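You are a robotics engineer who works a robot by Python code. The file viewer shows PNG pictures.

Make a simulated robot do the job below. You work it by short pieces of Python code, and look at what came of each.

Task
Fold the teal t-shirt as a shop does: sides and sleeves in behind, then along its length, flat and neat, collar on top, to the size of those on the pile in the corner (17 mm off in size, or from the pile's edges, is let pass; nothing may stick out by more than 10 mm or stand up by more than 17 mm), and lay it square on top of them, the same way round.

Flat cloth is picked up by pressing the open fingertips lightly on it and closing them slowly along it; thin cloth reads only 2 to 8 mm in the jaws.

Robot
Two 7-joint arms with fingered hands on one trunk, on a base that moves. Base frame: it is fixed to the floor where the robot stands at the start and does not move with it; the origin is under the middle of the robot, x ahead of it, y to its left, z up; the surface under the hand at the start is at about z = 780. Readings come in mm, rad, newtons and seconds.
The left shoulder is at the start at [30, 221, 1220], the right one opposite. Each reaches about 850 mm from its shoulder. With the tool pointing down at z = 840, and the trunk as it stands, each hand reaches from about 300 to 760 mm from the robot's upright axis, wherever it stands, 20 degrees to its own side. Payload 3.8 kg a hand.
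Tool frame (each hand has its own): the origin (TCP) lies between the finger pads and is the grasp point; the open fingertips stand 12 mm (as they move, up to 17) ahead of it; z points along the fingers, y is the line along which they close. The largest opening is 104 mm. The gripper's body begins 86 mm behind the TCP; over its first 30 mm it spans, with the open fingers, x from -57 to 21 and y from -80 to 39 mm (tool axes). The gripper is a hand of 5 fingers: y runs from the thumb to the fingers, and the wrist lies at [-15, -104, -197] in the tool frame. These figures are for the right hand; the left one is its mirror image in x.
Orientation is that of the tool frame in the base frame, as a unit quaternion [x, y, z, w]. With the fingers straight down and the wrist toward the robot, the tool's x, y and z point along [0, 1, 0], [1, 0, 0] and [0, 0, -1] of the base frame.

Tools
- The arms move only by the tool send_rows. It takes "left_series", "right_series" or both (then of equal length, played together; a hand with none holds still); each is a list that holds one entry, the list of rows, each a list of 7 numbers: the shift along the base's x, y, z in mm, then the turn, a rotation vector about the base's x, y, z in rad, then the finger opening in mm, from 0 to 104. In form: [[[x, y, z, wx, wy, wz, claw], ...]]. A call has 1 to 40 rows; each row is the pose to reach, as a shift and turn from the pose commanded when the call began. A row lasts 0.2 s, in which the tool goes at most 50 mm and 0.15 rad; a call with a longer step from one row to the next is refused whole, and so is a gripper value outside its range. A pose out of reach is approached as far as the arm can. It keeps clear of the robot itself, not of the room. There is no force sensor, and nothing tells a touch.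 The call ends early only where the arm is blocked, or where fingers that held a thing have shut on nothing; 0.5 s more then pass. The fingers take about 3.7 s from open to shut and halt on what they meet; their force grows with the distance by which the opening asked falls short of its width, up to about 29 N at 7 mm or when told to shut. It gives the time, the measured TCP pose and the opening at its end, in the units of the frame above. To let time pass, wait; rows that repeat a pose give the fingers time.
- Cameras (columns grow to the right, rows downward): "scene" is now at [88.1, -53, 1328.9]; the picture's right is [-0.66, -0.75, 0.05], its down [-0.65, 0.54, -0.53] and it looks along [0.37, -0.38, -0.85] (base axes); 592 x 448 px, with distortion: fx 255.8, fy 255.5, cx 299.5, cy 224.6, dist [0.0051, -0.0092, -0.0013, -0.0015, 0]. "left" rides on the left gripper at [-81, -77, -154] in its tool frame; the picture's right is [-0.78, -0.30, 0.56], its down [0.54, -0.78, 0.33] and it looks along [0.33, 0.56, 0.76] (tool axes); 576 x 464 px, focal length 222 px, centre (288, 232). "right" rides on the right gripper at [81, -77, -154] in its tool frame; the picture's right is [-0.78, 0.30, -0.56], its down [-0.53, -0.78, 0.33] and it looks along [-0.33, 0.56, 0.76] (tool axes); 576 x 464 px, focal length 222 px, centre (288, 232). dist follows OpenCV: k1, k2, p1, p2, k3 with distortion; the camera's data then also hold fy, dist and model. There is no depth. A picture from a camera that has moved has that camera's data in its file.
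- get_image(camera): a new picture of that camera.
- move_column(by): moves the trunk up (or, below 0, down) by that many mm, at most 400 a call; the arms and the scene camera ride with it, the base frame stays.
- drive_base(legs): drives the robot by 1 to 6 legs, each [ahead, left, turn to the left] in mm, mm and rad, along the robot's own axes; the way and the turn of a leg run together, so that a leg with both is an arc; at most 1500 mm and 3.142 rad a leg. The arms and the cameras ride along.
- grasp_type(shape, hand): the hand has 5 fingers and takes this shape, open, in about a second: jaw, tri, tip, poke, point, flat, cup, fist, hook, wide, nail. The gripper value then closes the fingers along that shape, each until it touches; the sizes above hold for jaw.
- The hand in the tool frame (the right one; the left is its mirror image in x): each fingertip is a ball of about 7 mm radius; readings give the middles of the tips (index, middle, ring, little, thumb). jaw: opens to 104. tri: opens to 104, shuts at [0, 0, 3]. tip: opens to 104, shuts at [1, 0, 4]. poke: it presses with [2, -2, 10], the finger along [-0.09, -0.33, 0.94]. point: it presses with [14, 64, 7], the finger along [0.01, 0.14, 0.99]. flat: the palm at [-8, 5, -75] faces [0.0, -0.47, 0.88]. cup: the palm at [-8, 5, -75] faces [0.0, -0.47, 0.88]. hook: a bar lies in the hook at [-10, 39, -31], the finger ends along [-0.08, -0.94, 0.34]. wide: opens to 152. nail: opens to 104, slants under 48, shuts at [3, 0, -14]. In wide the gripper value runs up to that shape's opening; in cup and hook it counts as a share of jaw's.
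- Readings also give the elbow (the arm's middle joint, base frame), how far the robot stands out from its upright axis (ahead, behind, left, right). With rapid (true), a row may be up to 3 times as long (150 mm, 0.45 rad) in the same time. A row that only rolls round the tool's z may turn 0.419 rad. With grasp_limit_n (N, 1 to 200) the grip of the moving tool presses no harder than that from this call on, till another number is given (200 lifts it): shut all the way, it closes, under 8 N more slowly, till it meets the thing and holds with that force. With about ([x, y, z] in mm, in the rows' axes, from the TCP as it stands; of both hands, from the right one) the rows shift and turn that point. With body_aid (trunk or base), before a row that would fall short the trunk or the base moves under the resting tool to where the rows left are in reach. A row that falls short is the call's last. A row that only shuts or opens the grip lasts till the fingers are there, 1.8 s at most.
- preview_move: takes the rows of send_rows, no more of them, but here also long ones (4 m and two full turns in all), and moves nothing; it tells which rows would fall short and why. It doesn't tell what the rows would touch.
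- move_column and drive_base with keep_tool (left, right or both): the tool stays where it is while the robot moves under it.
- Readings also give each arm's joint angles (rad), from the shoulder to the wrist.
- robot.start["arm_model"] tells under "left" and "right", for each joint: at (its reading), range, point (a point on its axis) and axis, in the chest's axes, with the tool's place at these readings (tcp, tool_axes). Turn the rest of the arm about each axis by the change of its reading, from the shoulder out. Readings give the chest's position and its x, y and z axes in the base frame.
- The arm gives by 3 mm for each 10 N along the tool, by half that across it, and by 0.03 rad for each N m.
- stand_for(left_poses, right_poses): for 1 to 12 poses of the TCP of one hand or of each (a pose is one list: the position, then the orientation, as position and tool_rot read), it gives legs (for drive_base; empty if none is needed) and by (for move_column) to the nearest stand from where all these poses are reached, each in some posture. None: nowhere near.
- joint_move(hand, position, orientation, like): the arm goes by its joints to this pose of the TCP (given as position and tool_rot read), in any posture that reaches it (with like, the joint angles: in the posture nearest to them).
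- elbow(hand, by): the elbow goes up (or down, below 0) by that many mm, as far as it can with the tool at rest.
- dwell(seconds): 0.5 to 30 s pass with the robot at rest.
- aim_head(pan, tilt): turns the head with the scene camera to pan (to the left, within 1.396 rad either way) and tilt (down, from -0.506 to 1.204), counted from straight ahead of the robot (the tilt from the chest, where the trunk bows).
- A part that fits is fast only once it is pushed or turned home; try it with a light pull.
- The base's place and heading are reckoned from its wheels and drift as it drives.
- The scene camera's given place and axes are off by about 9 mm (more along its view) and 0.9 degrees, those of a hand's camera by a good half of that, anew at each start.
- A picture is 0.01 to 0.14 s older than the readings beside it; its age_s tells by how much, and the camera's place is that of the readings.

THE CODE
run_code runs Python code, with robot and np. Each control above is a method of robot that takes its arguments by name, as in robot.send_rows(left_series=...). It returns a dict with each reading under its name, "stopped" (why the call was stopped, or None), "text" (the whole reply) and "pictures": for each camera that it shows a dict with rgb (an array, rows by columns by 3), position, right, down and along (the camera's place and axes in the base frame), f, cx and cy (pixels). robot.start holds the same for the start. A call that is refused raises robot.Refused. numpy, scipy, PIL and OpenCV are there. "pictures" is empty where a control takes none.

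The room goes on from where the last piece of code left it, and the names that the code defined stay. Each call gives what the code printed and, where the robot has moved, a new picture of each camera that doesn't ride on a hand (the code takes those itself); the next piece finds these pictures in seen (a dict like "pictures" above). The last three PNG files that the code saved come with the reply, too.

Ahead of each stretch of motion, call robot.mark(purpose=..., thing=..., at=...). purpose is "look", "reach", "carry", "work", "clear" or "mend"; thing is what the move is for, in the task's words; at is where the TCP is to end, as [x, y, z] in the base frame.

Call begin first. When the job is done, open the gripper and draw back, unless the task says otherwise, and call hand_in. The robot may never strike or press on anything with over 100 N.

Request:
begin()

```text
The code runs in /workdir/runs/start0.
time: 0.0
left_position: [487.8, -55.8, 990.1]
left_tool_rot: [0.706, 0.708, -0.001, -0.004]
left_opening: 103.6
left_shape: jaw
left_fingertips: [[-6.3, 57.4, 3.6], [10.4, 59.4, 3.8], [28.0, 60.2, 0.0], [43.2, 56.5, -18.2], [-0.6, -59.4, 2.2]]
left_joint angles: [1.175, 0.234, -1.194, 1.758, 0.52, -1.71, 1.223]
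left_elbow: [295.0, 262.0, 1099.1]
right_position: [302.4, -399.5, 997.6]
right_tool_rot: [0.708, 0.706, -0.003, 0.004]
right_opening: 103.6
right_shape: jaw
right_fingertips: [[6.5, 56.7, 2.7], [-10.5, 58.6, 4.2], [-27.8, 59.1, 0.2], [-42.9, 57.3, -19.1], [0.0, -59.3, 1.6]]
right_joint angles: [0.365, 2.546, -0.916, 2.496, 0.862, -0.065, 1.234]
right_elbow: [-17.9, -403.9, 1444.0]
trunk travel left (down, up): [-294.0, 163.0]
robot x, y, heading: [2.8, 1.6, 0.002]
stands out: [560.0, 320.0, 320.0, 470.0]
chest position: [-9.2, -0.3, 1222.4]
chest axes: [[0.9975, 0.0, -0.0712], [0.0, 1.0, 0.0001], [0.0712, -0.0001, 0.9975]]
head pan, tilt: [-0.726, 0.958]
at 0 s; pictures: scene
```

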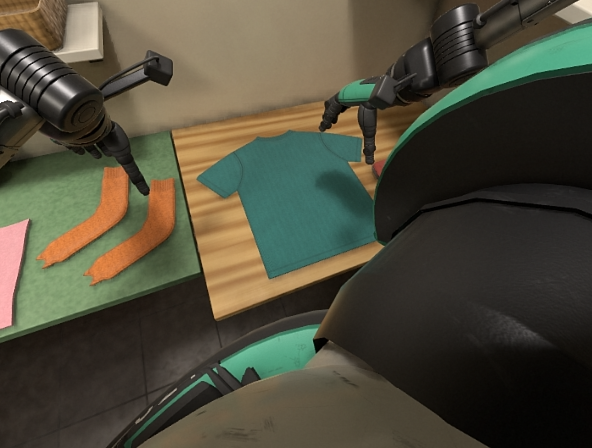

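```python
from PIL import Image
import json
print(robot.start.keys())
for k,v in robot.start.items():
    if k not in ('pictures','text'): print(k, v)
P={}
for c in ['scene','left','right']:
    r=robot.get_image(camera=c)
    p=r['pictures'][c]; P[c]=p
    print(c,{k:v for k,v in p.items() if k!='rgb'})
    im=Image.fromarray(p['rgb']); im.resize((im.width*2,im.height*2),Image.LANCZOS).save(f'{c}.png')
```

```text
dict_keys(['stopped', 'text', 'time', 'left_position', 'left_tool_rot', 'left_opening', 'left_shape', 'left_fingertips', 'left_joint angles', 'left_elbow', 'right_position', 'right_tool_rot', 'right_opening', 'right_shape', 'right_fingertips', 'right_joint angles', 'right_elbow', 'trunk travel left (down, up)', 'robot x, y, heading', 'stands out', 'chest position', 'chest axes', 'head pan, tilt', 'pictures', 'arm_model'])
stopped None
time 0.0
left_position [487.8, -55.8, 990.1]
left_tool_rot [0.706, 0.708, -0.001, -0.004]
left_opening 103.6
left_shape jaw
left_fingertips [[-6.3, 57.4, 3.6], [10.4, 59.4, 3.8], [28.0, 60.2, 0.0], [43.2, 56.5, -18.2], [-0.6, -59.4, 2.2]]
left_joint angles [1.175, 0.234, -1.194, 1.758, 0.52, -1.71, 1.223]
left_elbow [295.0, 262.0, 1099.1]
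right_position [302.4, -399.5, 997.6]
right_tool_rot [0.708, 0.706, -0.003, 0.004]
right_opening 103.6
right_shape jaw
right_fingertips [[6.5, 56.7, 2.7], [-10.5, 58.6, 4.2], [-27.8, 59.1, 0.2], [-42.9, 57.3, -19.1], [0.0, -59.3, 1.6]]
right_joint angles [0.365, 2.546, -0.916, 2.496, 0.862, -0.065, 1.234]
right_elbow [-17.9, -403.9, 1444.0]
trunk travel left (down, up) [-294.0, 163.0]
robot x, y, heading [2.8, 1.6, 0.002]
stands out [560.0, 320.0, 320.0, 470.0]
chest position [-9.2, -0.3, 1222.4]
chest axes [[0.9975, 0.0, -0.0712], [0.0, 1.0, 0.0001], [0.0712, -0.0001, 0.9975]]
head pan, tilt [-0.726, 0.958]
arm_model {'left': {'at': [1.17426, 0.23405, -1.19346, 1.75755, 0.51958, -1.70972, 1.22348], 'range': [[-1.15192, 2.96706], [-0.40143, 2.56563], [-2.56563, 2.56563], [0.03491, 2.51327], [-2.86234, 2.86234], [-2.00713, 2.00713], [-3.00197, 3.00197]], 'point': [[39.8, 152.2, 0.2], [39.8, 221.2, 0.2], [118.4, 241.5, -32.7], [311.9, 262.2, -101.9], [357.6, 166.2, -77.6], [395.2, -41.6, -5.8], [431.0, -41.4, -47.5]], 'axis': [[0.0, -1.0, 0.0001], [0.3861, 0.0001, 0.9224], [-0.8973, -0.2318, 0.3756], [-0.2801, -0.3585, -0.8905], [-0.1686, 0.9316, -0.3221], [-0.7124, -0.341, -0.6134], [-0.6513, -0.0041, 0.7588]], 'slides': [False, False, False, False, False, False, False], 'tcp': [512.0, -55.7, -196.0], 'tool_axes': [[-0.0032, 1.0, 0.0027], [0.998, 0.003, 0.0635], [0.0635, 0.0029, -0.998]]}, 'right': {'at': [0.3646, 2.54644, -0.9163, 2.49617, 0.86184, -0.06493, 1.23395], 'range': [[-1.15192, 2.96706], [-0.40143, 2.56563], [-2.56563, 2.56563], [0.03491, 2.51327], [-2.86234, 2.86234], [-2.00713, 2.00713], [-3.00197, 3.00197]], 'point': [[39.8, -152.0, 0.3], [39.8, -221.0, 0.3], [13.9, -270.1, 68.0], [-25.0, -404.1, 220.3], [57.6, -424.1, 152.0], [207.9, -412.3, -12.4], [244.1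, -412.8, -53.8]], 'axis': [[0.0, -1.0, 0.0001], [-0.9342, 0.0, -0.3568], [-0.2954, -0.5605, 0.7736], [0.6193, 0.5042, 0.6018], [0.6736, 0.0527, -0.7373], [0.7094, -0.326, 0.6248], [0.6587, -0.0087, -0.7524]], 'slides': [False, False, False, False, False, False, False], 'tcp': [326.5, -399.4, -201.6], 'tool_axes': [[0.0021, 1.0, -0.0097], [0.9973, -0.0014, 0.0732], [0.0732, -0.0098, -0.9973]]}}
scene {'position': array([  88.1,  -53. , 1328.9]), 'right': array([-0.6623, -0.7477,  0.0472]), 'down': array([-0.6513,  0.5435, -0.5296]), 'along': array([ 0.3704, -0.3815, -0.8469]), 'f': 255.8, 'cx': 299.5, 'cy': 224.6, 'fy': 255.5, 'dist': array([ 0.0051, -0.0092, -0.0013, -0.0015,  0.    ]), 'model': 'radial', 'age_s': 0.014}
left {'position': array([ 412.2, -137.8, 1144. ]), 'right': array([-0.2989, -0.775 , -0.5568]), 'down': array([-0.781 ,  0.534 , -0.3239]), 'along': array([ 0.5483,  0.3381, -0.7649]), 'f': 221.5, 'cx': 288.0, 'cy': 232.0, 'age_s': 0.032}
right {'position': array([ 225.7, -315.8, 1149.4]), 'right': array([ 0.2942, -0.7714,  0.5642]), 'down': array([-0.7775, -0.5365, -0.3282]), 'along': array([ 0.5559, -0.342 , -0.7576]), 'f': 221.5, 'cx': 288.0, 'cy': 232.0, 'age_s': 0.022}
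at 0 s; pictures: scene.png, left.png, right.png
```

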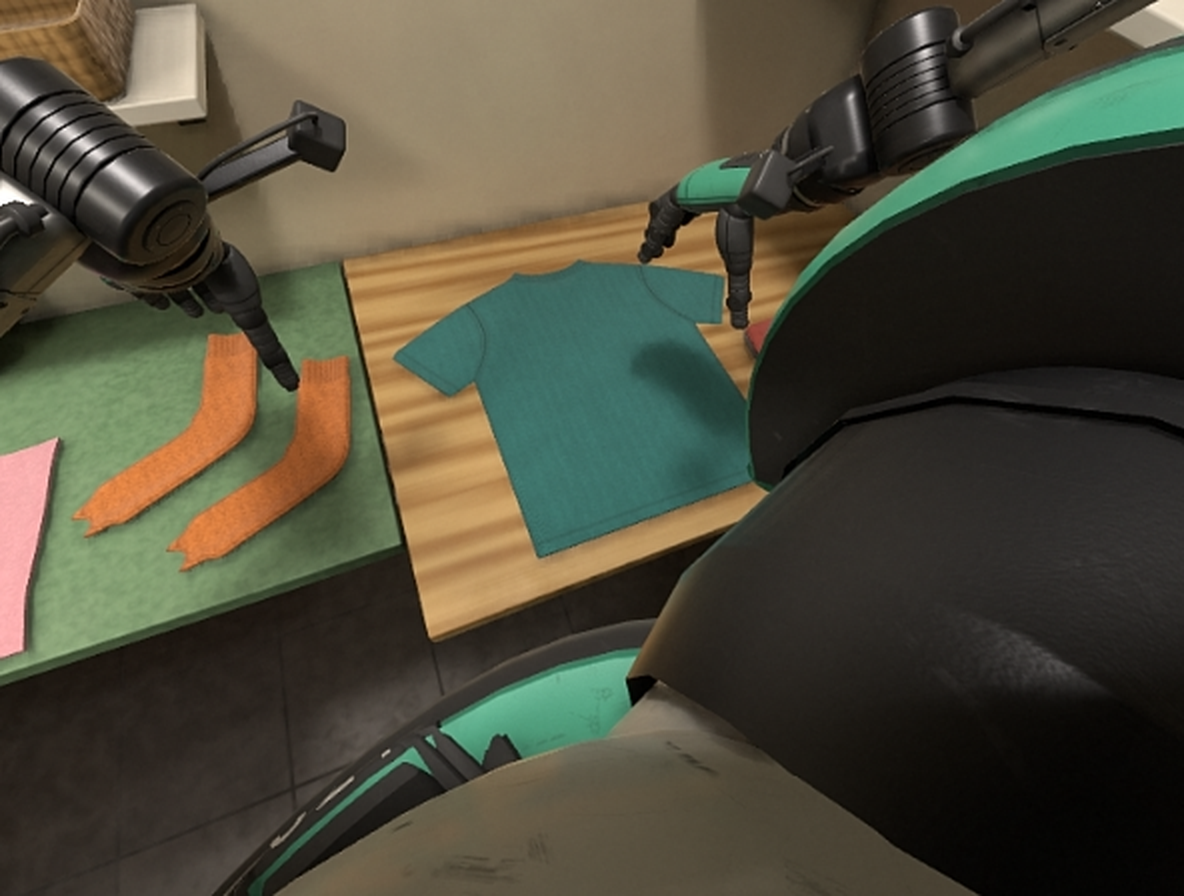

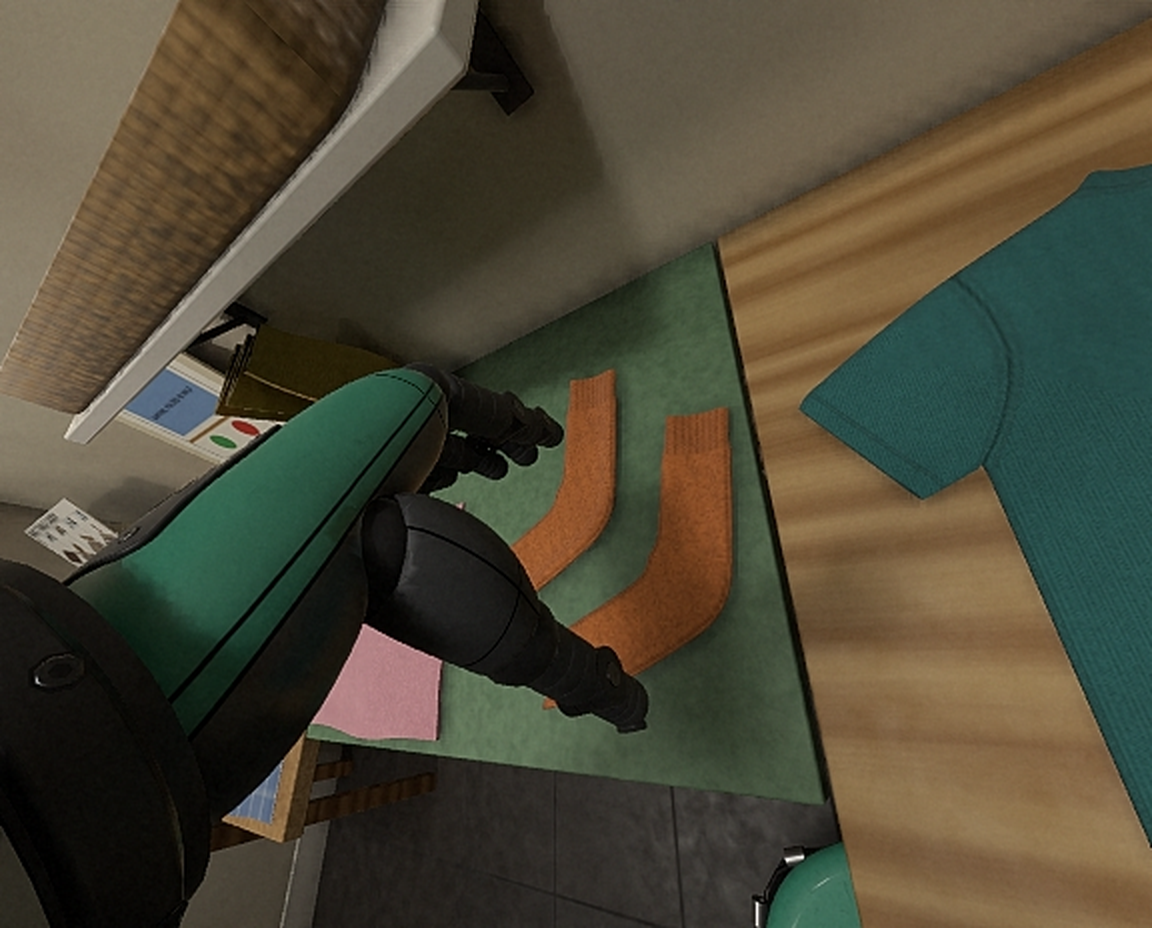

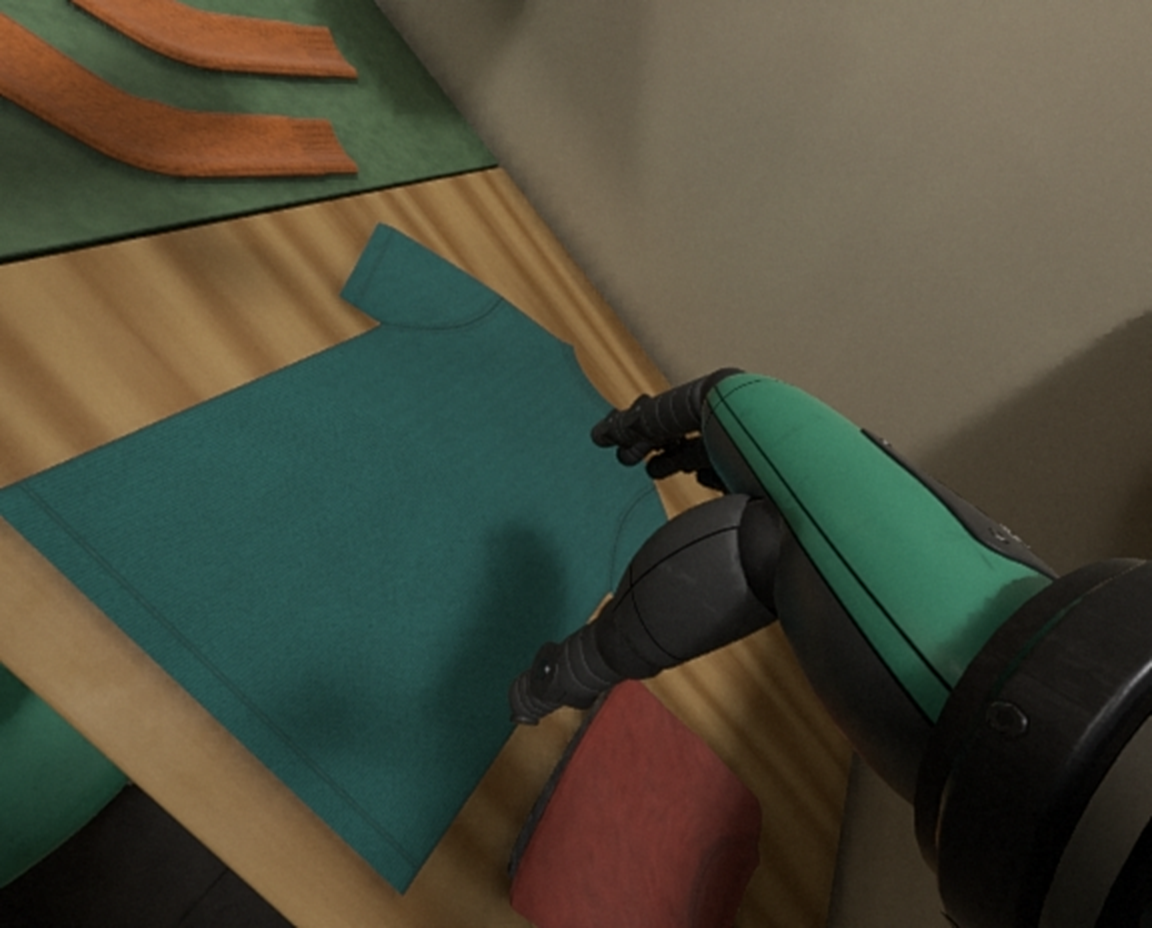

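```python
import cv2
from PIL import ImageDraw
from scipy.spatial.transform import Rotation as Rot
def camR(p):
    R=np.array([p['right'],p['down'],p['along']],float)
    u,s,vt=np.linalg.svd(R); return u@vt
def proj(p,X):
    X=np.asarray(X,float); sh=X.shape[:-1]
    c=(X.reshape(-1,3)-p['position'])@camR(p).T
    z=c[:,2]; x=c[:,0]/z; y=c[:,1]/z
    if 'dist' in p:
        k1,k2,p1,p2,k3=p['dist']; r2=x*x+y*y
        rad=1+k1*r2+k2*r2*r2+k3*r2**3
        x,y=x*rad+2*p1*x*y+p2*(r2+2*x*x), y*rad+p1*(r2+2*y*y)+2*p2*x*y
        z=np.where(r2>4,-1,z)
    u=p['f']*x+p['cx']; v=p.get('fy',p['f'])*y+p['cy']
    u[z<=0]=-1e4; v[z<=0]=-1e4
    return np.stack([u,v],-1).reshape(sh+(2,))
def ray(p,uv):
    x=(uv[0]-p['cx'])/p['f']; y=(uv[1]-p['cy'])/p.get('fy',p['f'])
    if 'dist' in p:
        K=np.array([[p['f'],0,p['cx']],[0,p['fy'],p['cy']],[0,0,1]])
        x,y=cv2.undistortPoints(np.array([[uv]],float),K,np.array(p['dist'],float))[0,0]
    d=camR(p).T@np.array([x,y,1]); return d/np.linalg.norm(d)
def bp(p,uv,z=780):
    d=ray(p,uv); return p['position']+d*(z-p['position'][2])/d[2]
def tri(obs):
    A=np.zeros((3,3));b=np.zeros(3)
    for p,uv in obs:
        d=ray(p,uv); M=np.eye(3)-np.outer(d,d); A+=M; b+=M@p['position']
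    X=np.linalg.solve(A,b)
    return X,[float(np.linalg.norm(np.cross(X-p['position'],ray(p,uv)))) for p,uv in obs]
def ortho(p,xr=(100,800),yr=(-950,0),z=780,s=1.2,grid=50,name=None,gain=1.0):
    H=int((xr[1]-xr[0])*s); W=int((yr[1]-yr[0])*s)
    xs=xr[1]-np.arange(H)/s; ys=yr[1]-np.arange(W)/s
    X=np.stack([np.repeat(xs[:,None],W,1),np.repeat(ys[None],H,0),np.full((H,W),z)],-1)
    uv=proj(p,X).astype(np.float32)
    im=cv2.remap(p['rgb'],uv[...,0],uv[...,1],cv2.INTER_CUBIC)
    im=np.clip(im.astype(float)*gain,0,255).astype(np.uint8)
    if name:
        I=Image.fromarray(im); d=ImageDraw.Draw(I,'RGBA')
        if grid:
            for x in range(int(np.ceil(xr[0]/grid)*grid),int(xr[1])+1,grid):
                r=(xr[1]-x)*s; d.line([(0,r),(W,r)],fill=(255,255,255,50)); d.text((2,r),str(x),fill=(255,255,0,255))
            for y in range(int(np.ceil(yr[0]/grid)*grid),int(yr[1])+1,grid):
                c=(yr[1]-y)*s; d.line([(c,0),(c,H)],fill=(255,255,255,50)); d.text((c+1,2),str(y),fill=(255,255,0,255))
        I.save(name)
    return im
P0=dict(P)
for c in P: ortho(P[c],name=f'o_{c}.png',gain=1.3)
S,L,R_=P['scene'],P['left'],P['right']
h=lambda u,v:((u-0.5)/2,(v-0.5)/2)
print('sleeve tip',tri([(S,h(393,357)),(L,h(799,408)),(R_,h(381,222))]))
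print('sleeve low',tri([(S,h(449,397)),(L,h(924,498)),(R_,h(340,295))]))
print('armpit',tri([(S,h(474,380)),(L,h(984,467)),(R_,h(381,324))]))
print('neck L',tri([(S,h(516,273)),(L,h(1093,172)),(R_,h(573,346))]))
print('table corner',tri([(S,h(344,261)),(L,h(719,239)),(R_,h(499,168))]))
```

```text
sleeve tip (array([ 597.08773919, -181.50249928,  792.62637784]), [13.097144157570261, 9.548649110816832, 7.861069461830434])
sleeve low (array([ 492.22886842, -203.14487293,  797.04345247]), [12.689280665482125, 7.770775643777959, 8.571924859759513])
armpit (array([ 492.72422644, -241.10895541,  798.24165591]), [13.13783269692253, 7.96903637652371, 9.540698639449406])
neck L (array([ 630.29943916, -410.14860557,  794.85589978]), [12.996875110039811, 8.712862347919286, 7.812492386651314])
table corner (array([ 824.0466107 , -223.75177573,  781.62723521]), [15.202673361265063, 11.299229264599688, 4.876758472870626])
at 0 s; pictures: o_scene.png, o_left.png, o_right.png
```

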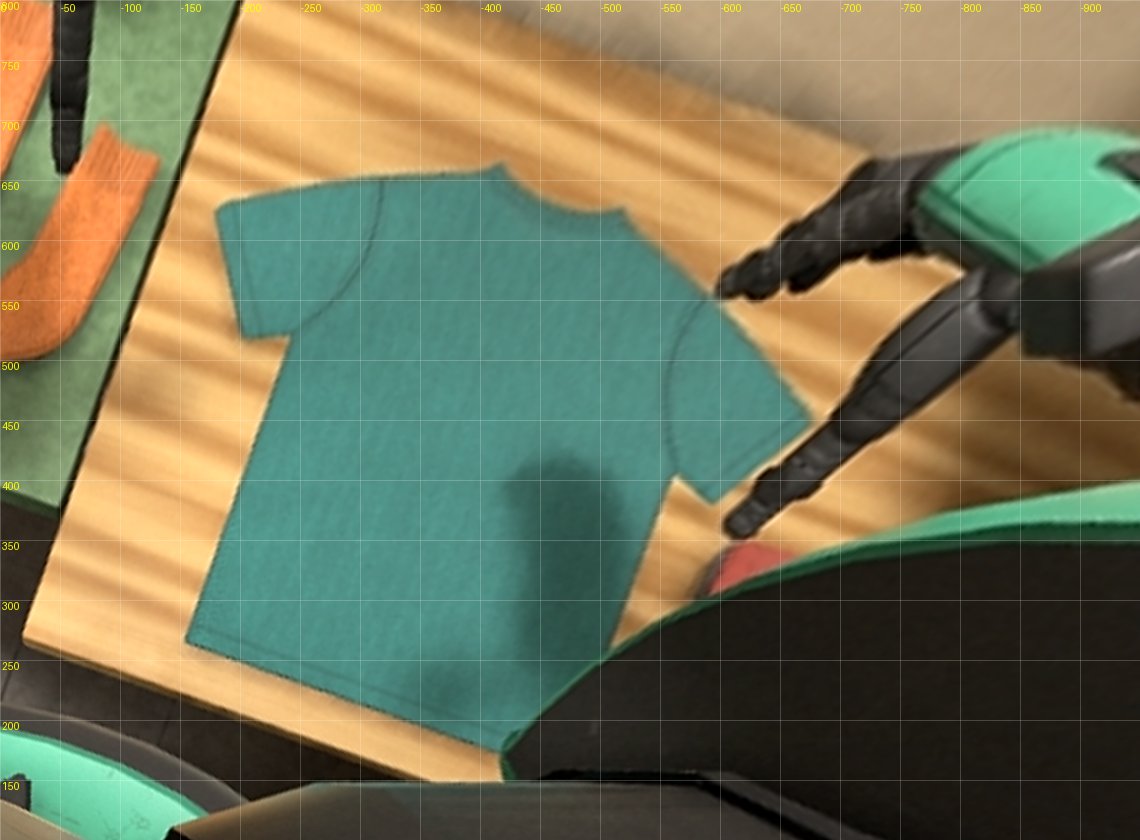

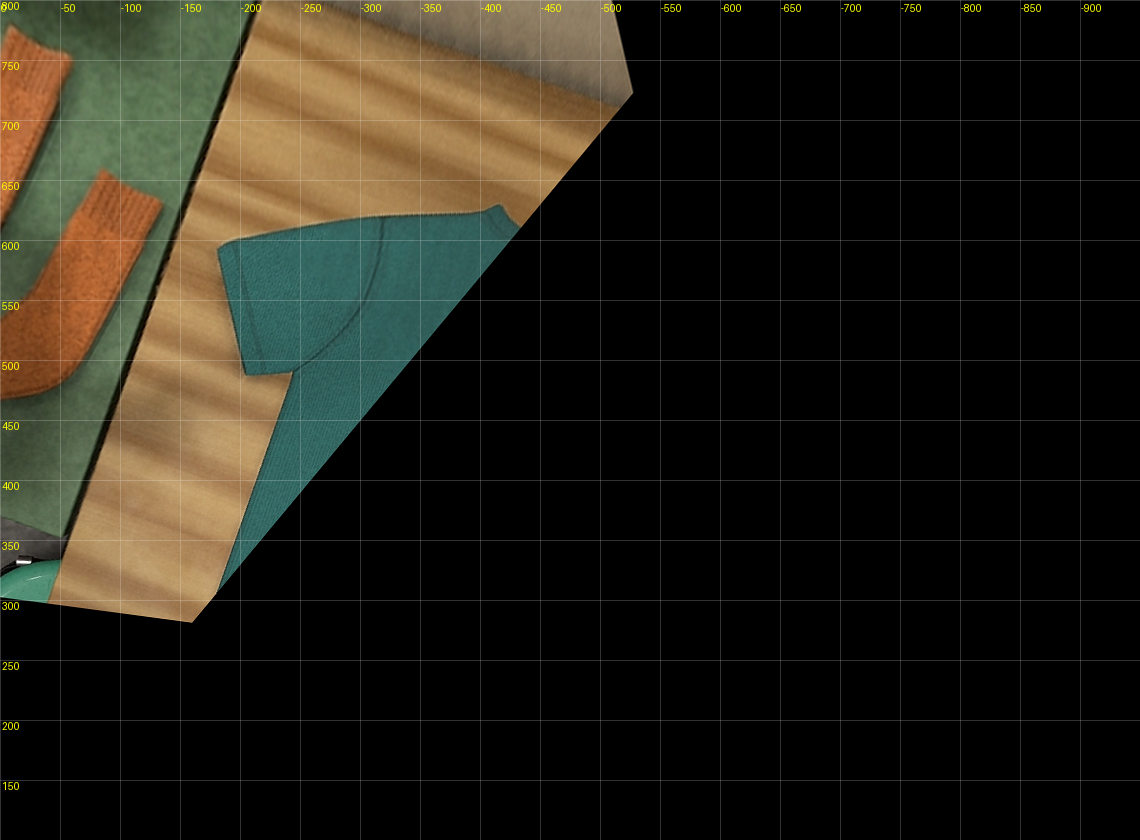

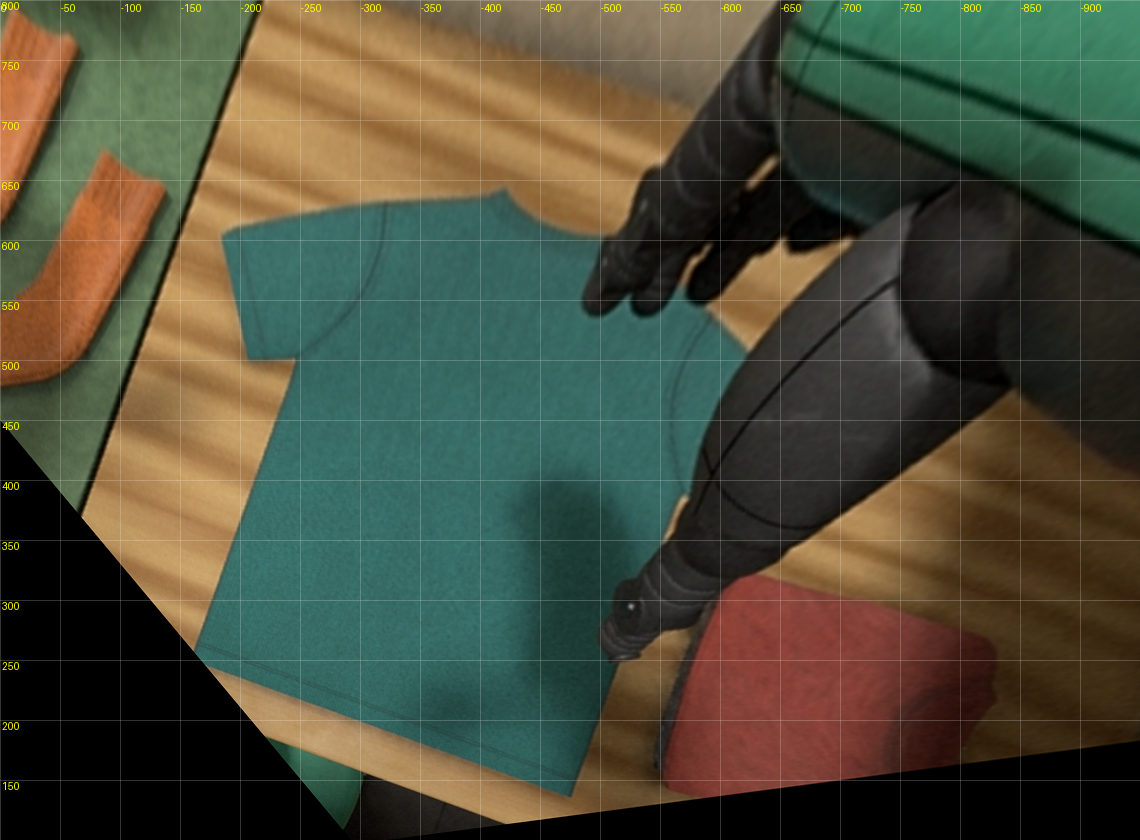

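```python
a=bp(R_,h(0,490));b=bp(R_,h(381,324));c=bp(R_,h(403,895));d=bp(R_,h(611,594))
print(a,b,c,d, np.degrees(np.arctan2(*(b-a)[1::-1])), np.degrees(np.arctan2(*(d-c)[1::-1])))
TH=np.radians(-20.0)
def setframe(th):
    global TH,U,V
    TH=th;U=np.array([np.cos(th),np.sin(th),0]);V=np.array([-np.sin(th),np.cos(th),0])
setframe(TH)
def T(X): X=np.asarray(X,float); return np.stack([X@U,X@V,X[...,2]],-1)
def B(q): q=np.asarray(q,float); return q[...,0:1]*U+q[...,1:2]*V+q[...,2:3]*np.array([0,0,1.])
def orthoT(p,ur=(200,900),vr=(-900,100),z=780,s=1.2,grid=50,name=None,gain=1.0,pts=None,lines=None):
    H=int((ur[1]-ur[0])*s); W=int((vr[1]-vr[0])*s)
    us=ur[1]-np.arange(H)/s; vs=vr[1]-np.arange(W)/s
    X=B(np.stack([np.repeat(us[:,None],W,1),np.repeat(vs[None],H,0),np.full((H,W),z)],-1))
    uv=proj(p,X).astype(np.float32)
    im=cv2.remap(p['rgb'],uv[...,0],uv[...,1],cv2.INTER_CUBIC)
    im=np.clip(im.astype(float)*gain,0,255).astype(np.uint8)
    if name:
        I=Image.fromarray(im); d=ImageDraw.Draw(I,'RGBA')
        if grid:
            for x in range(int(np.ceil(ur[0]/grid)*grid),int(ur[1])+1,grid):
                r=(ur[1]-x)*s; d.line([(0,r),(W,r)],fill=(255,255,255,45)); d.text((2,r),str(x),fill=(255,255,0,255))
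            for y in range(int(np.ceil(vr[0]/grid)*grid),int(vr[1])+1,grid):
                c=(vr[1]-y)*s; d.line([(c,0),(c,H)],fill=(255,255,255,45)); d.text((c+1,2),str(y),fill=(255,255,0,255))
        for q in (pts or []):
            c=(vr[1]-q[1])*s;r=(ur[1]-q[0])*s; d.ellipse([c-3,r-3,c+3,r+3],outline=(255,0,0,255))
        for ln in (lines or []):
            d.line([((vr[1]-q[1])*s,(ur[1]-q[0])*s) for q in ln],fill=(255,255,0,200))
        I.save(name)
    return im
orthoT(R_,name='a.png',gain=1.5)
orthoT(S,name='b.png',ur=(-100,900),vr=(-900,400),s=0.9)
im=Image.fromarray(np.clip(R_['rgb']*1.8,0,255).astype(np.uint8)).crop((230,300,450,464)).resize((1100,820),Image.BICUBIC); im.save('c.png')
for uv in [(855,755),(830,926)]: print(T(bp(R_,h(*uv))))
print(T(np.array([2.8,1.6,0])))
```

```text
[ 257.06502209 -161.50941407  780.        ] [ 501.01168121 -246.81118733  780.        ] [ 136.06492266 -475.60160392  780.        ] [ 386.0939024  -570.84144883  780.        ] -19.273398058354086 -20.852598901952856
[ 690.78205688 -834.33351244  780.        ]
[ 500.18560724 -833.47156855  780.        ]
[2.08390711 2.46116459 0.        ]
at 0 s; pictures: a.png, b.png, c.png
```

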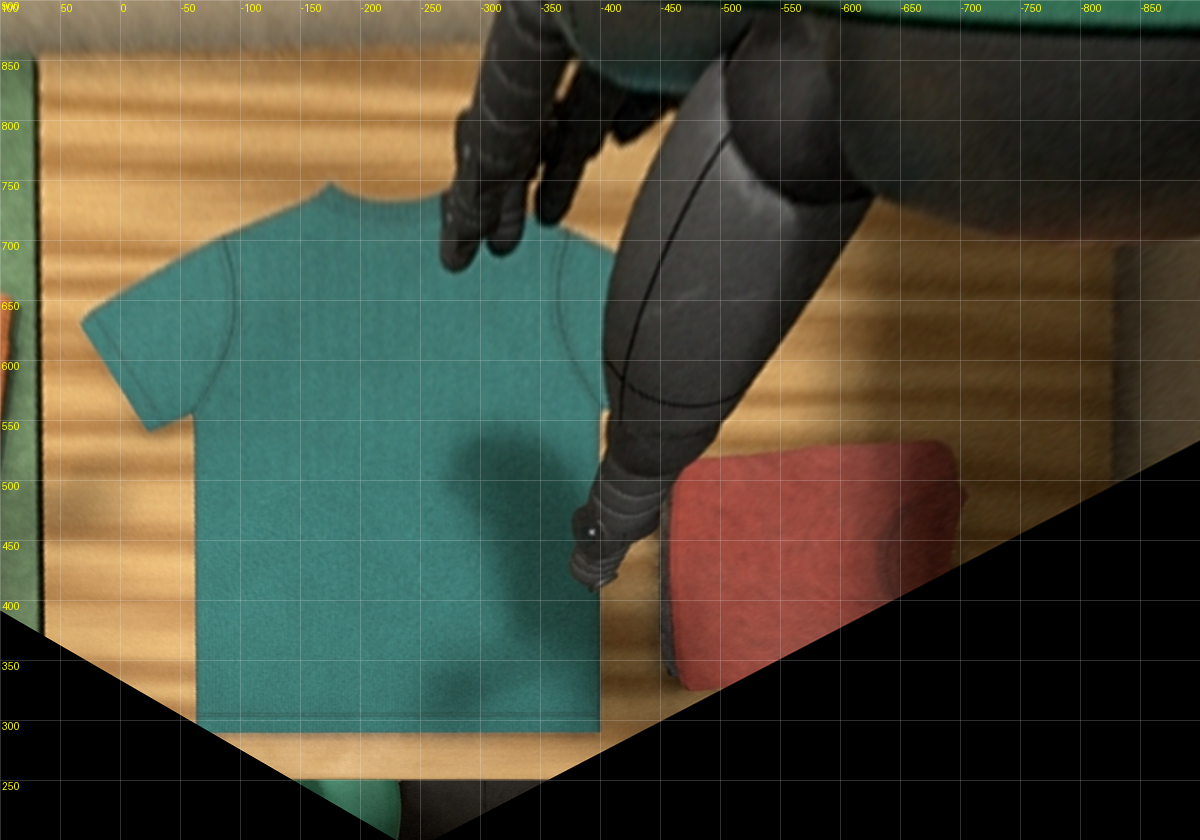

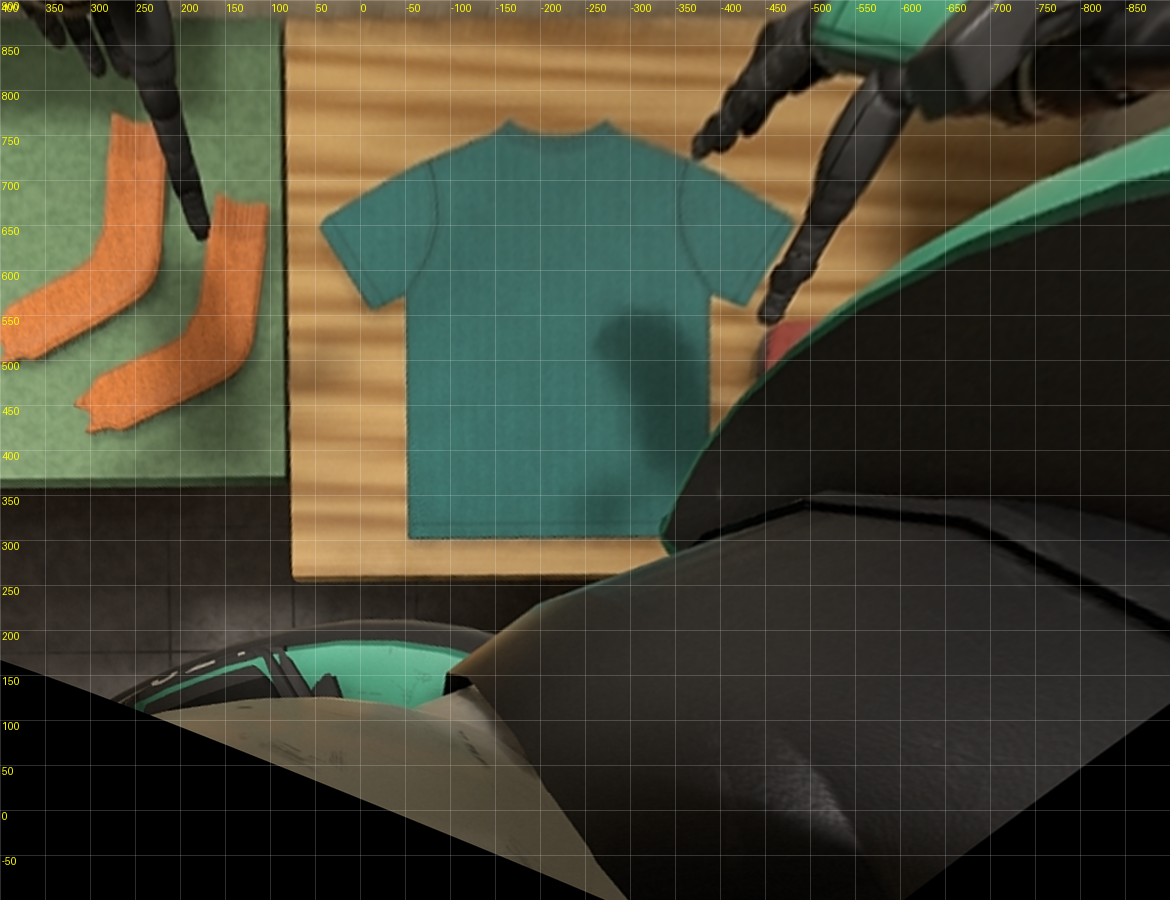

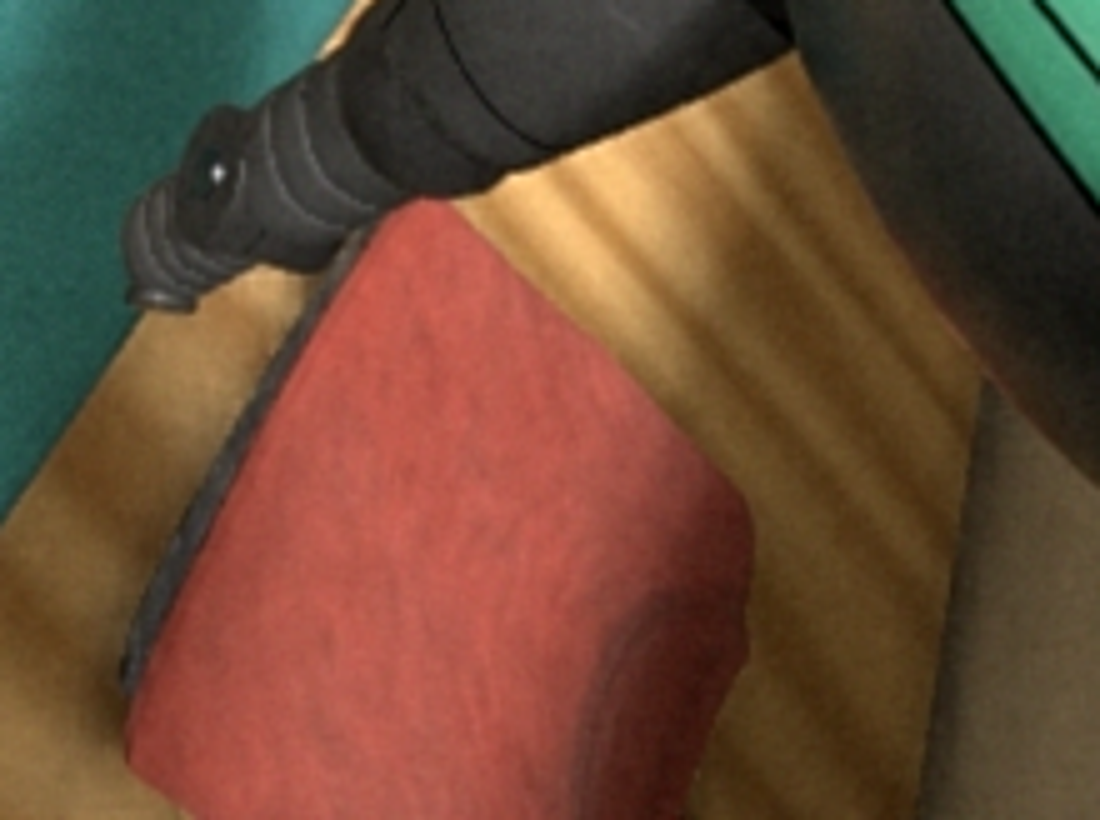

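```python
robot.mark(purpose='look',thing='pile in the corner',at=[302.4,-399.5,997.6])
r=robot.aim_head(pan=-1.15,tilt=0.4)
print(r['text'])
def snap(c,name=None,k=2,gain=1.0):
    p=robot.get_image(camera=c)['pictures'][c]
    if name:
        im=Image.fromarray(np.clip(p['rgb']*float(gain),0,255).astype(np.uint8)); im.resize((im.width*k,im.height*k),Image.LANCZOS).save(name)
    return p
S1=snap('scene','a.png')
```

```text
time: 1.4
left_position: [487.7, -55.8, 990.1]
left_tool_rot: [0.706, 0.708, -0.001, -0.004]
left_opening: 103.6
left_shape: jaw
left_fingertips: [[-6.3, 57.4, 3.6], [10.4, 59.4, 3.8], [28.0, 60.2, 0.0], [43.2, 56.5, -18.2], [-0.6, -59.4, 2.2]]
left_joint angles: [1.175, 0.234, -1.194, 1.758, 0.52, -1.71, 1.223]
left_elbow: [295.0, 262.0, 1099.1]
right_position: [302.3, -399.5, 997.6]
right_tool_rot: [0.708, 0.706, -0.003, 0.004]
right_opening: 103.6
right_shape: jaw
right_fingertips: [[6.5, 56.7, 2.7], [-10.5, 58.6, 4.2], [-27.8, 59.1, 0.2], [-42.9, 57.3, -19.1], [0.0, -59.3, 1.6]]
right_joint angles: [0.365, 2.546, -0.916, 2.496, 0.862, -0.065, 1.234]
right_elbow: [-17.9, -403.9, 1444.0]
trunk travel left (down, up): [-294.0, 163.0]
robot x, y, heading: [2.8, 1.6, 0.002]
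stands out: [560.0, 320.0, 320.0, 470.0]
chest position: [-9.3, -0.4, 1222.4]
chest axes: [[0.9975, 0.0, -0.0711], [0.0, 1.0, 0.0001], [0.0711, -0.0001, 0.9975]]
head pan, tilt: [-1.148, 0.398]
at 1 s; pictures: scene, a.png
```

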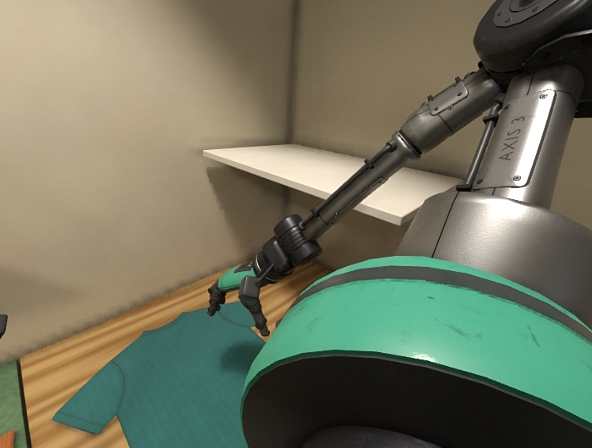

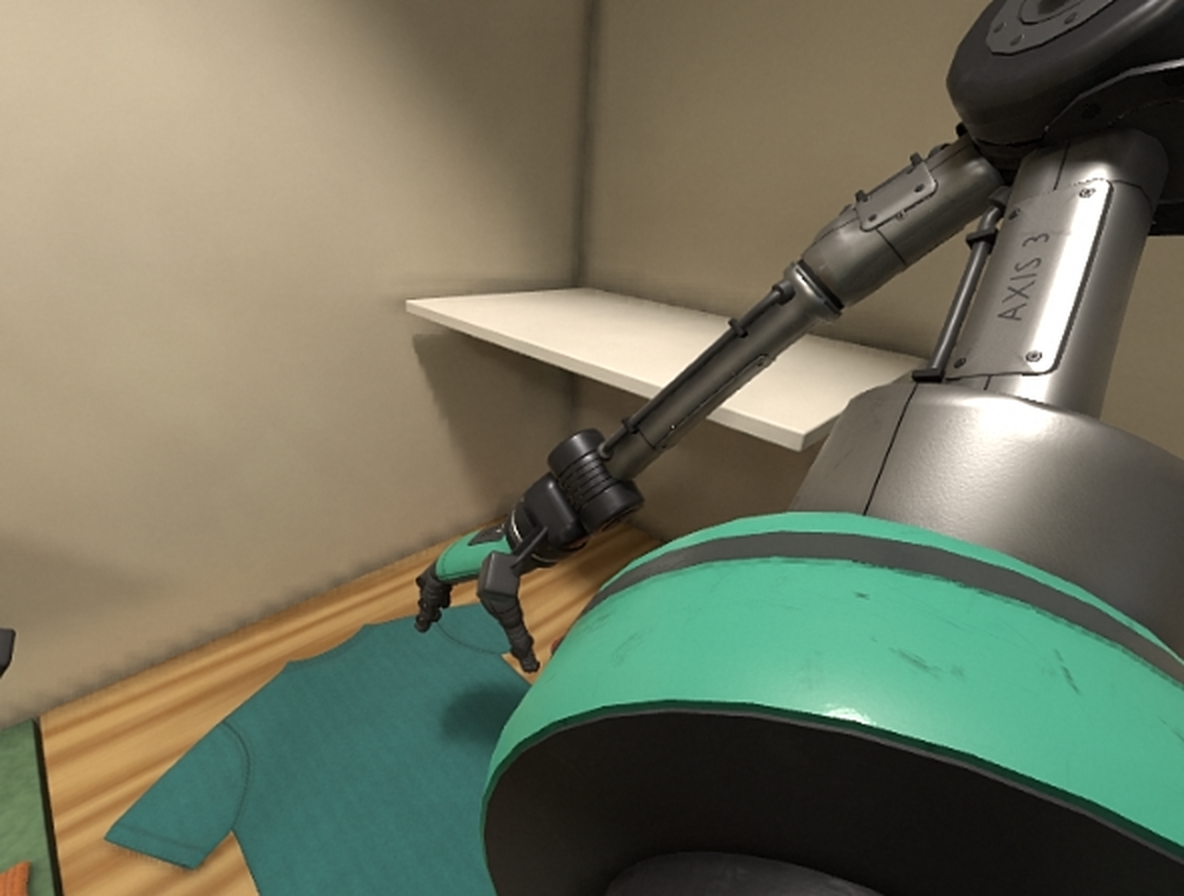

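```python
def hitT(p,uv,ax,val):
    o=T(p['position']); d=T(ray(p,uv)); return o+d*(val-o[ax])/d[ax]
print('far-left top corner on back wall',hitT(S1,h(407,300),0,870), hitT(S1,h(407,312),0,870))
print('room corner at shelf',hitT(S1,h(579,288),0,870),hitT(S1,h(579,288),1,-834))
zs=hitT(S1,h(407,300),0,870)[2]
print('near corner',hitT(S1,h(803,436),2,zs), 'wall edge',hitT(S1,h(918,357),2,zs))
print('table edge at wall',T(bp(S1,h(36,721))),T(bp(S1,h(300,617))))
for nm,uv in dict(tip=(104,839),low=(200,869),pit=(232,831),nl=(288,662),nr=(366,625)).items(): print(nm,T(bp(S1,h(*uv))))
# left shelf
print('left shelf', tri([(S,h(207,112)),(L,h(466,75))]), T(tri([(S,h(207,112)),(L,h(466,75))])[0]))
AM=robot.start['arm_model']
def fk(hand,q):
    m=AM[hand]; R=np.eye(3); t=np.zeros(3); pts=[]
    for i in range(7):
        p=np.array(m['point'][i]); a=np.array(m['axis'][i]); a=a/np.linalg.norm(a)
        pts.append(R@p+t)
        Ri=Rot.from_rotvec(a*(q[i]-m['at'][i])).as_matrix()
        t=t+R@(p-Ri@p); R=R@Ri
    A=np.array(m['tool_axes']).T
    u,s,vt=np.linalg.svd(A); A=u@vt
    return R@np.array(m['tcp'])+t, R@A, np.array(pts)
Cp=np.array(r['chest position']); Ca=np.array(r['chest axes']).T
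for hd in ['left','right']:
    p,A,pts=fk(hd,r[hd+'_joint angles']); print(Ca@p+Cp, Rot.from_matrix(Ca@A).as_quat(), (pts@Ca.T+Cp).round())
    print('zero',fk(hd,np.zeros(7))[0].round(),fk(hd,np.zeros(7))[1].round(2),fk(hd,np.zeros(7))[2].round())
```

```text
far-left top corner on back wall [ 870.         -443.09086982 1247.60720033] [ 870.         -441.35251516 1229.7892547 ]
room corner at shelf [ 870.         -805.56363148 1250.26431643] [ 899.40497548 -834.         1245.17782563]
near corner [ 229.48821383 -419.16672456 1247.60720033] wall edge [ 251.75424912 -809.5014687  1247.60720033]
table edge at wall [864.70093241  85.07569139 780.        ] [ 847.34587134 -209.39346341  780.        ]
tip [644.23736233  42.71028046 780.        ]
low [549.94414915 -20.26121163 780.        ]
pit [568.3067     -51.98730506 780.        ]
nl [ 765.17734376 -166.77097801  780.        ]
nr [ 764.1006966  -276.57964781  780.        ]
left shelf (array([ 701.80419956, -127.94806137, 1073.37310364]), [6.012577322740384, 6.0125773227403485]) [ 703.24104185  119.79932381 1073.37310364]
[487.3387987  -56.15288336 990.66244289] [ 0.70640408  0.70779686 -0.00127385 -0.00390649] [[  30.  152. 1220.]
 [  30.  221. 1220.]
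 [ 107.  241. 1181.]
 [ 295.  262. 1099.]
 [ 342.  166. 1120.]
 [ 384.  -42. 1189.]
 [ 417.  -42. 1145.]]
zero [   5.  206. -840.] [[-0.   0.8 -0.6]
 [ 1.  -0.  -0. ]
 [-0.  -0.6 -0.8]] [[  40.  152.    0.]
 [  40.  221.    0.]
 [  40.  221.  -87.]
 [  69.  221. -292.]
 [  40.  221. -397.]
 [  40.  221. -620.]
 [  40.  221. -675.]]
[ 302.276355   -399.68997545  998.16676525] [ 0.70757339  0.70662292 -0.00235683  0.00428861] [[  30. -152. 1220.]
 [  30. -221. 1220.]
 [   9. -271. 1289.]
 [ -19. -405. 1444.]
 [  59. -425. 1370.]
 [ 197. -413. 1195.]
 [ 230. -413. 1151.]]
zero [   5. -206. -840.] [[ 0.   0.8 -0.6]
 [ 1.  -0.  -0. ]
 [-0.  -0.6 -0.8]] [[  40. -152.    0.]
 [  40. -221.    0.]
 [  40. -221.  -87.]
 [  69. -221. -292.]
 [  40. -221. -397.]
 [  40. -221. -620.]
 [  40. -221. -675.]]
at 1 s; pictures: none, as the robot has not moved
```

```python
from scipy.optimize import least_squares
RT=np.stack([U,V,[0,0,1]],1)  # table->base
def oriT(yaw,tilt_u=0,tilt_v=0):
    # tool down, y along yaw (deg, table frame); then turned about u and v (deg)
    y=np.array([np.cos(np.radians(yaw)),np.sin(np.radians(yaw)),0]); z=np.array([0,0,-1.]); x=np.cross(y,z)
    return Rot.from_rotvec(np.radians([tilt_u,tilt_v,0])).as_matrix()@np.stack([x,y,z],1)
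def chestT(u,v,hd,dz=0):
    Rz=Rot.from_euler('z',hd,degrees=True).as_matrix()
    return np.array([u,v,0])+Rz@np.array([-12,-2,1222.4+dz]), Rz@Rot.from_euler('y',0.0712).as_matrix()
def fkT(hand,q,ch):
    p,A,pts=fk(hand,q); return ch[1]@p+ch[0], ch[1]@A, pts@ch[1].T+ch[0]
def ik(hand,pos,A,ch,q0,ez=None,w=3.0):
    lo,hi=np.array(AM[hand]['range']).T
    def f(q):
        p,Aq,pts=fkT(hand,q,ch)
        e=[p-pos,300*Rot.from_matrix(Aq@A.T).as_rotvec(),w*(q-q0)*0.3]
        if ez is not None: e.append([0.05*(pts[3,2]-ez)])
        return np.concatenate(e)
    s=least_squares(f,np.clip(q0,lo+.06,hi-.06),bounds=(lo+.05,hi-.05))
    p,Aq,pts=fkT(hand,s.x,ch)
    return s.x,np.linalg.norm(p-pos),np.degrees(Rot.from_matrix(Aq@A.T).magnitude()),pts
SH=(np.array([235,-850,1222]),np.array([870,-425,1252]))
def clear(hand,q,ch):
    p,A,pts=fkT(hand,q,ch); m=1e9
    for a,b,rad in [(pts[1],pts[3],60),(pts[3],pts[3],70),(pts[3],pts[5],40),(pts[5],pts[6],52),(pts[6],p+A@np.array([0,0,-90]),50)]:
        for t in np.linspace(0,1,12):
            x=a+(b-a)*t; d=np.linalg.norm(np.maximum(0,np.maximum(SH[0]-x,x-SH[1])))-rad
            m=min(m,d,x[1]+830-rad)
    return m
ch0=(T(Cp),RT.T@Ca); ch1=chestT(0,-230,0)
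qR0=np.array(r['right_joint angles']);qL0=np.array(r['left_joint angles'])
qLn=np.array([0.6,0.6,-0.6,1.4,0.3,-0.8,0.5]);qRn=qLn.copy()
print(AM['left']['range']==AM['right']['range'])
for nm,hand,pos,A in [('hemL pre','right',[305,-90,880],oriT(90)),('hemL','right',[305,-90,790],oriT(90)),('hemL end','right',[305,-190,800],oriT(90,40)),
   ('slvL pre','left',[600,-15,880],oriT(-58)),('slvL','left',[600,-15,790],oriT(-58)),('slvL end','left',[600,-270,800],oriT(-58,40)),('slvL end2','left',[600,-270,800],oriT(-122,40)),('slvL end3','left',[600,-270,800],oriT(-90,40)),
   ('slvR','right',[600,-445,790],oriT(58)),('shR','right',[710,-305,790],oriT(20)),('shR end','right',[310,-305,800],oriT(20,0,-30))]:
    for ez in (1100,1200):
        q,e,ea,pts=ik(hand,np.array(pos,float),A,ch1,qLn,ez)
        print(nm,ez,q.round(2),round(e,1),round(ea,1),'elbow',pts[3].round(),'wrist',pts[5].round(),'clr',round(clear(hand,q,ch1)))
print(clear('right',qR0,ch0))
```

```text
True
hemL pre 1100 [ 1.2   0.34 -1.58  1.88  1.14 -0.9  -0.03] 0.0 0.0 elbow [ 286. -521. 1098.] wrist [ 320. -194. 1077.] clr 31
hemL pre 1200 [ 1.6   0.26 -1.95  1.88  1.31 -0.57  0.14] 0.0 0.0 elbow [ 316. -501. 1196.] wrist [ 320. -194. 1077.] clr -44
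hemL 1100 [ 1.23  0.27 -1.84  1.7   1.12 -0.62 -0.02] 0.0 0.0 elbow [ 289. -503. 1097.] wrist [ 320. -194.  987.] clr 30
hemL 1200 [ 1.63  0.06 -2.26  1.7   1.17 -0.26  0.36] 0.0 0.0 elbow [ 320. -449. 1196.] wrist [ 320. -194.  987.] clr -44
hemL end 1100 [ 0.78  0.8  -1.56  1.73  2.81 -0.49 -2.15] 0.1 0.0 elbow [ 175. -642. 1050.] wrist [ 320. -397.  884.] clr 99
hemL end 1200 [ 0.78  0.8  -1.56  1.73  2.81 -0.49 -2.15] 0.2 0.1 elbow [ 175. -642. 1050.] wrist [ 320. -397.  884.] clr 98
slvL pre 1100 [ 1.03  0.68 -0.94  1.13  1.52 -1.09 -0.83] 0.0 0.0 elbow [ 237.  154. 1096.] wrist [ 557.   81. 1077.] clr 403
slvL pre 1200 [ 1.54  0.75 -1.85  1.13  2.2  -0.76 -0.95] 0.0 0.0 elbow [ 259.  167. 1187.] wrist [ 557.   81. 1077.] clr 403
slvL 1100 [ 1.08  0.61 -1.24  0.89  1.79 -0.87 -1.04] 0.0 0.0 elbow [ 249.  133. 1091.] wrist [557.  81. 987.] clr 403
slvL 1200 [ 1.52  0.54 -2.24  0.89  2.81 -0.62 -1.37] 0.1 0.0 elbow [ 285.  121. 1169.] wrist [557.  81. 987.] clr 403
slvL end 1100 [ 1.26 -0.35 -1.54  0.28  0.97 -1.07 -0.34] 17.7 2.3 elbow [ 273. -139. 1122.] wrist [ 536. -308. 1018.] clr 183
slvL end 1200 [ 1.27 -0.35 -1.59  0.28  1.02 -1.06 -0.34] 17.8 2.3 elbow [ 273. -139. 1123.] wrist [ 536. -308. 1019.] clr 183
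slvL end2 1100 [ 1.28 -0.35 -1.23  0.19  1.1  -1.47 -1.5 ] 81.7 11.6 elbow [ 279. -137. 1135.] wrist [ 560. -280. 1040.] clr 180
slvL end2 1200 [ 1.28 -0.35 -1.25  0.19  1.12 -1.47 -1.5 ] 81.7 11.6 elbow [ 279. -138. 1135.] wrist [ 560. -280. 1040.] clr 180
slvL end3 1100 [ 1.29 -0.35 -1.42  0.2   1.18 -1.22 -1.  ] 45.4 6.3 elbow [ 277. -139. 1132.] wrist [ 555. -285. 1034.] clr 182
slvL end3 1200 [ 1.29 -0.35 -1.45  0.2   1.21 -1.22 -1.  ] 45.4 6.3 elbow [ 277. -139. 1132.] wrist [ 555. -285. 1034.] clr 182
slvR 1100 [ 1.08  0.6  -1.24  0.89  1.79 -0.86 -1.03] 0.0 0.0 elbow [ 250. -596. 1091.] wrist [ 557. -542.  987.] clr 46
slvR 1200 [ 1.52  0.54 -2.24  0.89  2.81 -0.61 -1.37] 0.1 0.0 elbow [ 286. -583. 1169.] wrist [ 557. -542.  987.] clr -17
shR 1100 [ 1.18 -0.1  -0.61  0.19  0.65 -0.61 -0.21] 14.7 1.4 elbow [ 297. -408. 1111.] wrist [ 599. -357.  990.] clr 20
shR 1200 [ 1.18 -0.11 -0.5   0.18  0.56 -0.61 -0.23] 14.8 1.4 elbow [ 297. -407. 1113.] wrist [ 599. -357.  990.] clr 19
shR end 1100 [ 1.17  0.68 -2.35  2.23 -0.61 -1.55  1.87] 0.0 0.0 elbow [ 233. -619. 1092.] wrist [ 131. -355.  924.] clr 51
shR end 1200 [ 1.33  0.52 -2.52  2.23 -0.49 -1.64  2.03] 0.2 0.0 elbow [ 269. -584. 1116.] wrist [ 131. -355.  925.] clr 24
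47.31533465425461
at 1 s; pictures: none, as the robot has not moved
```

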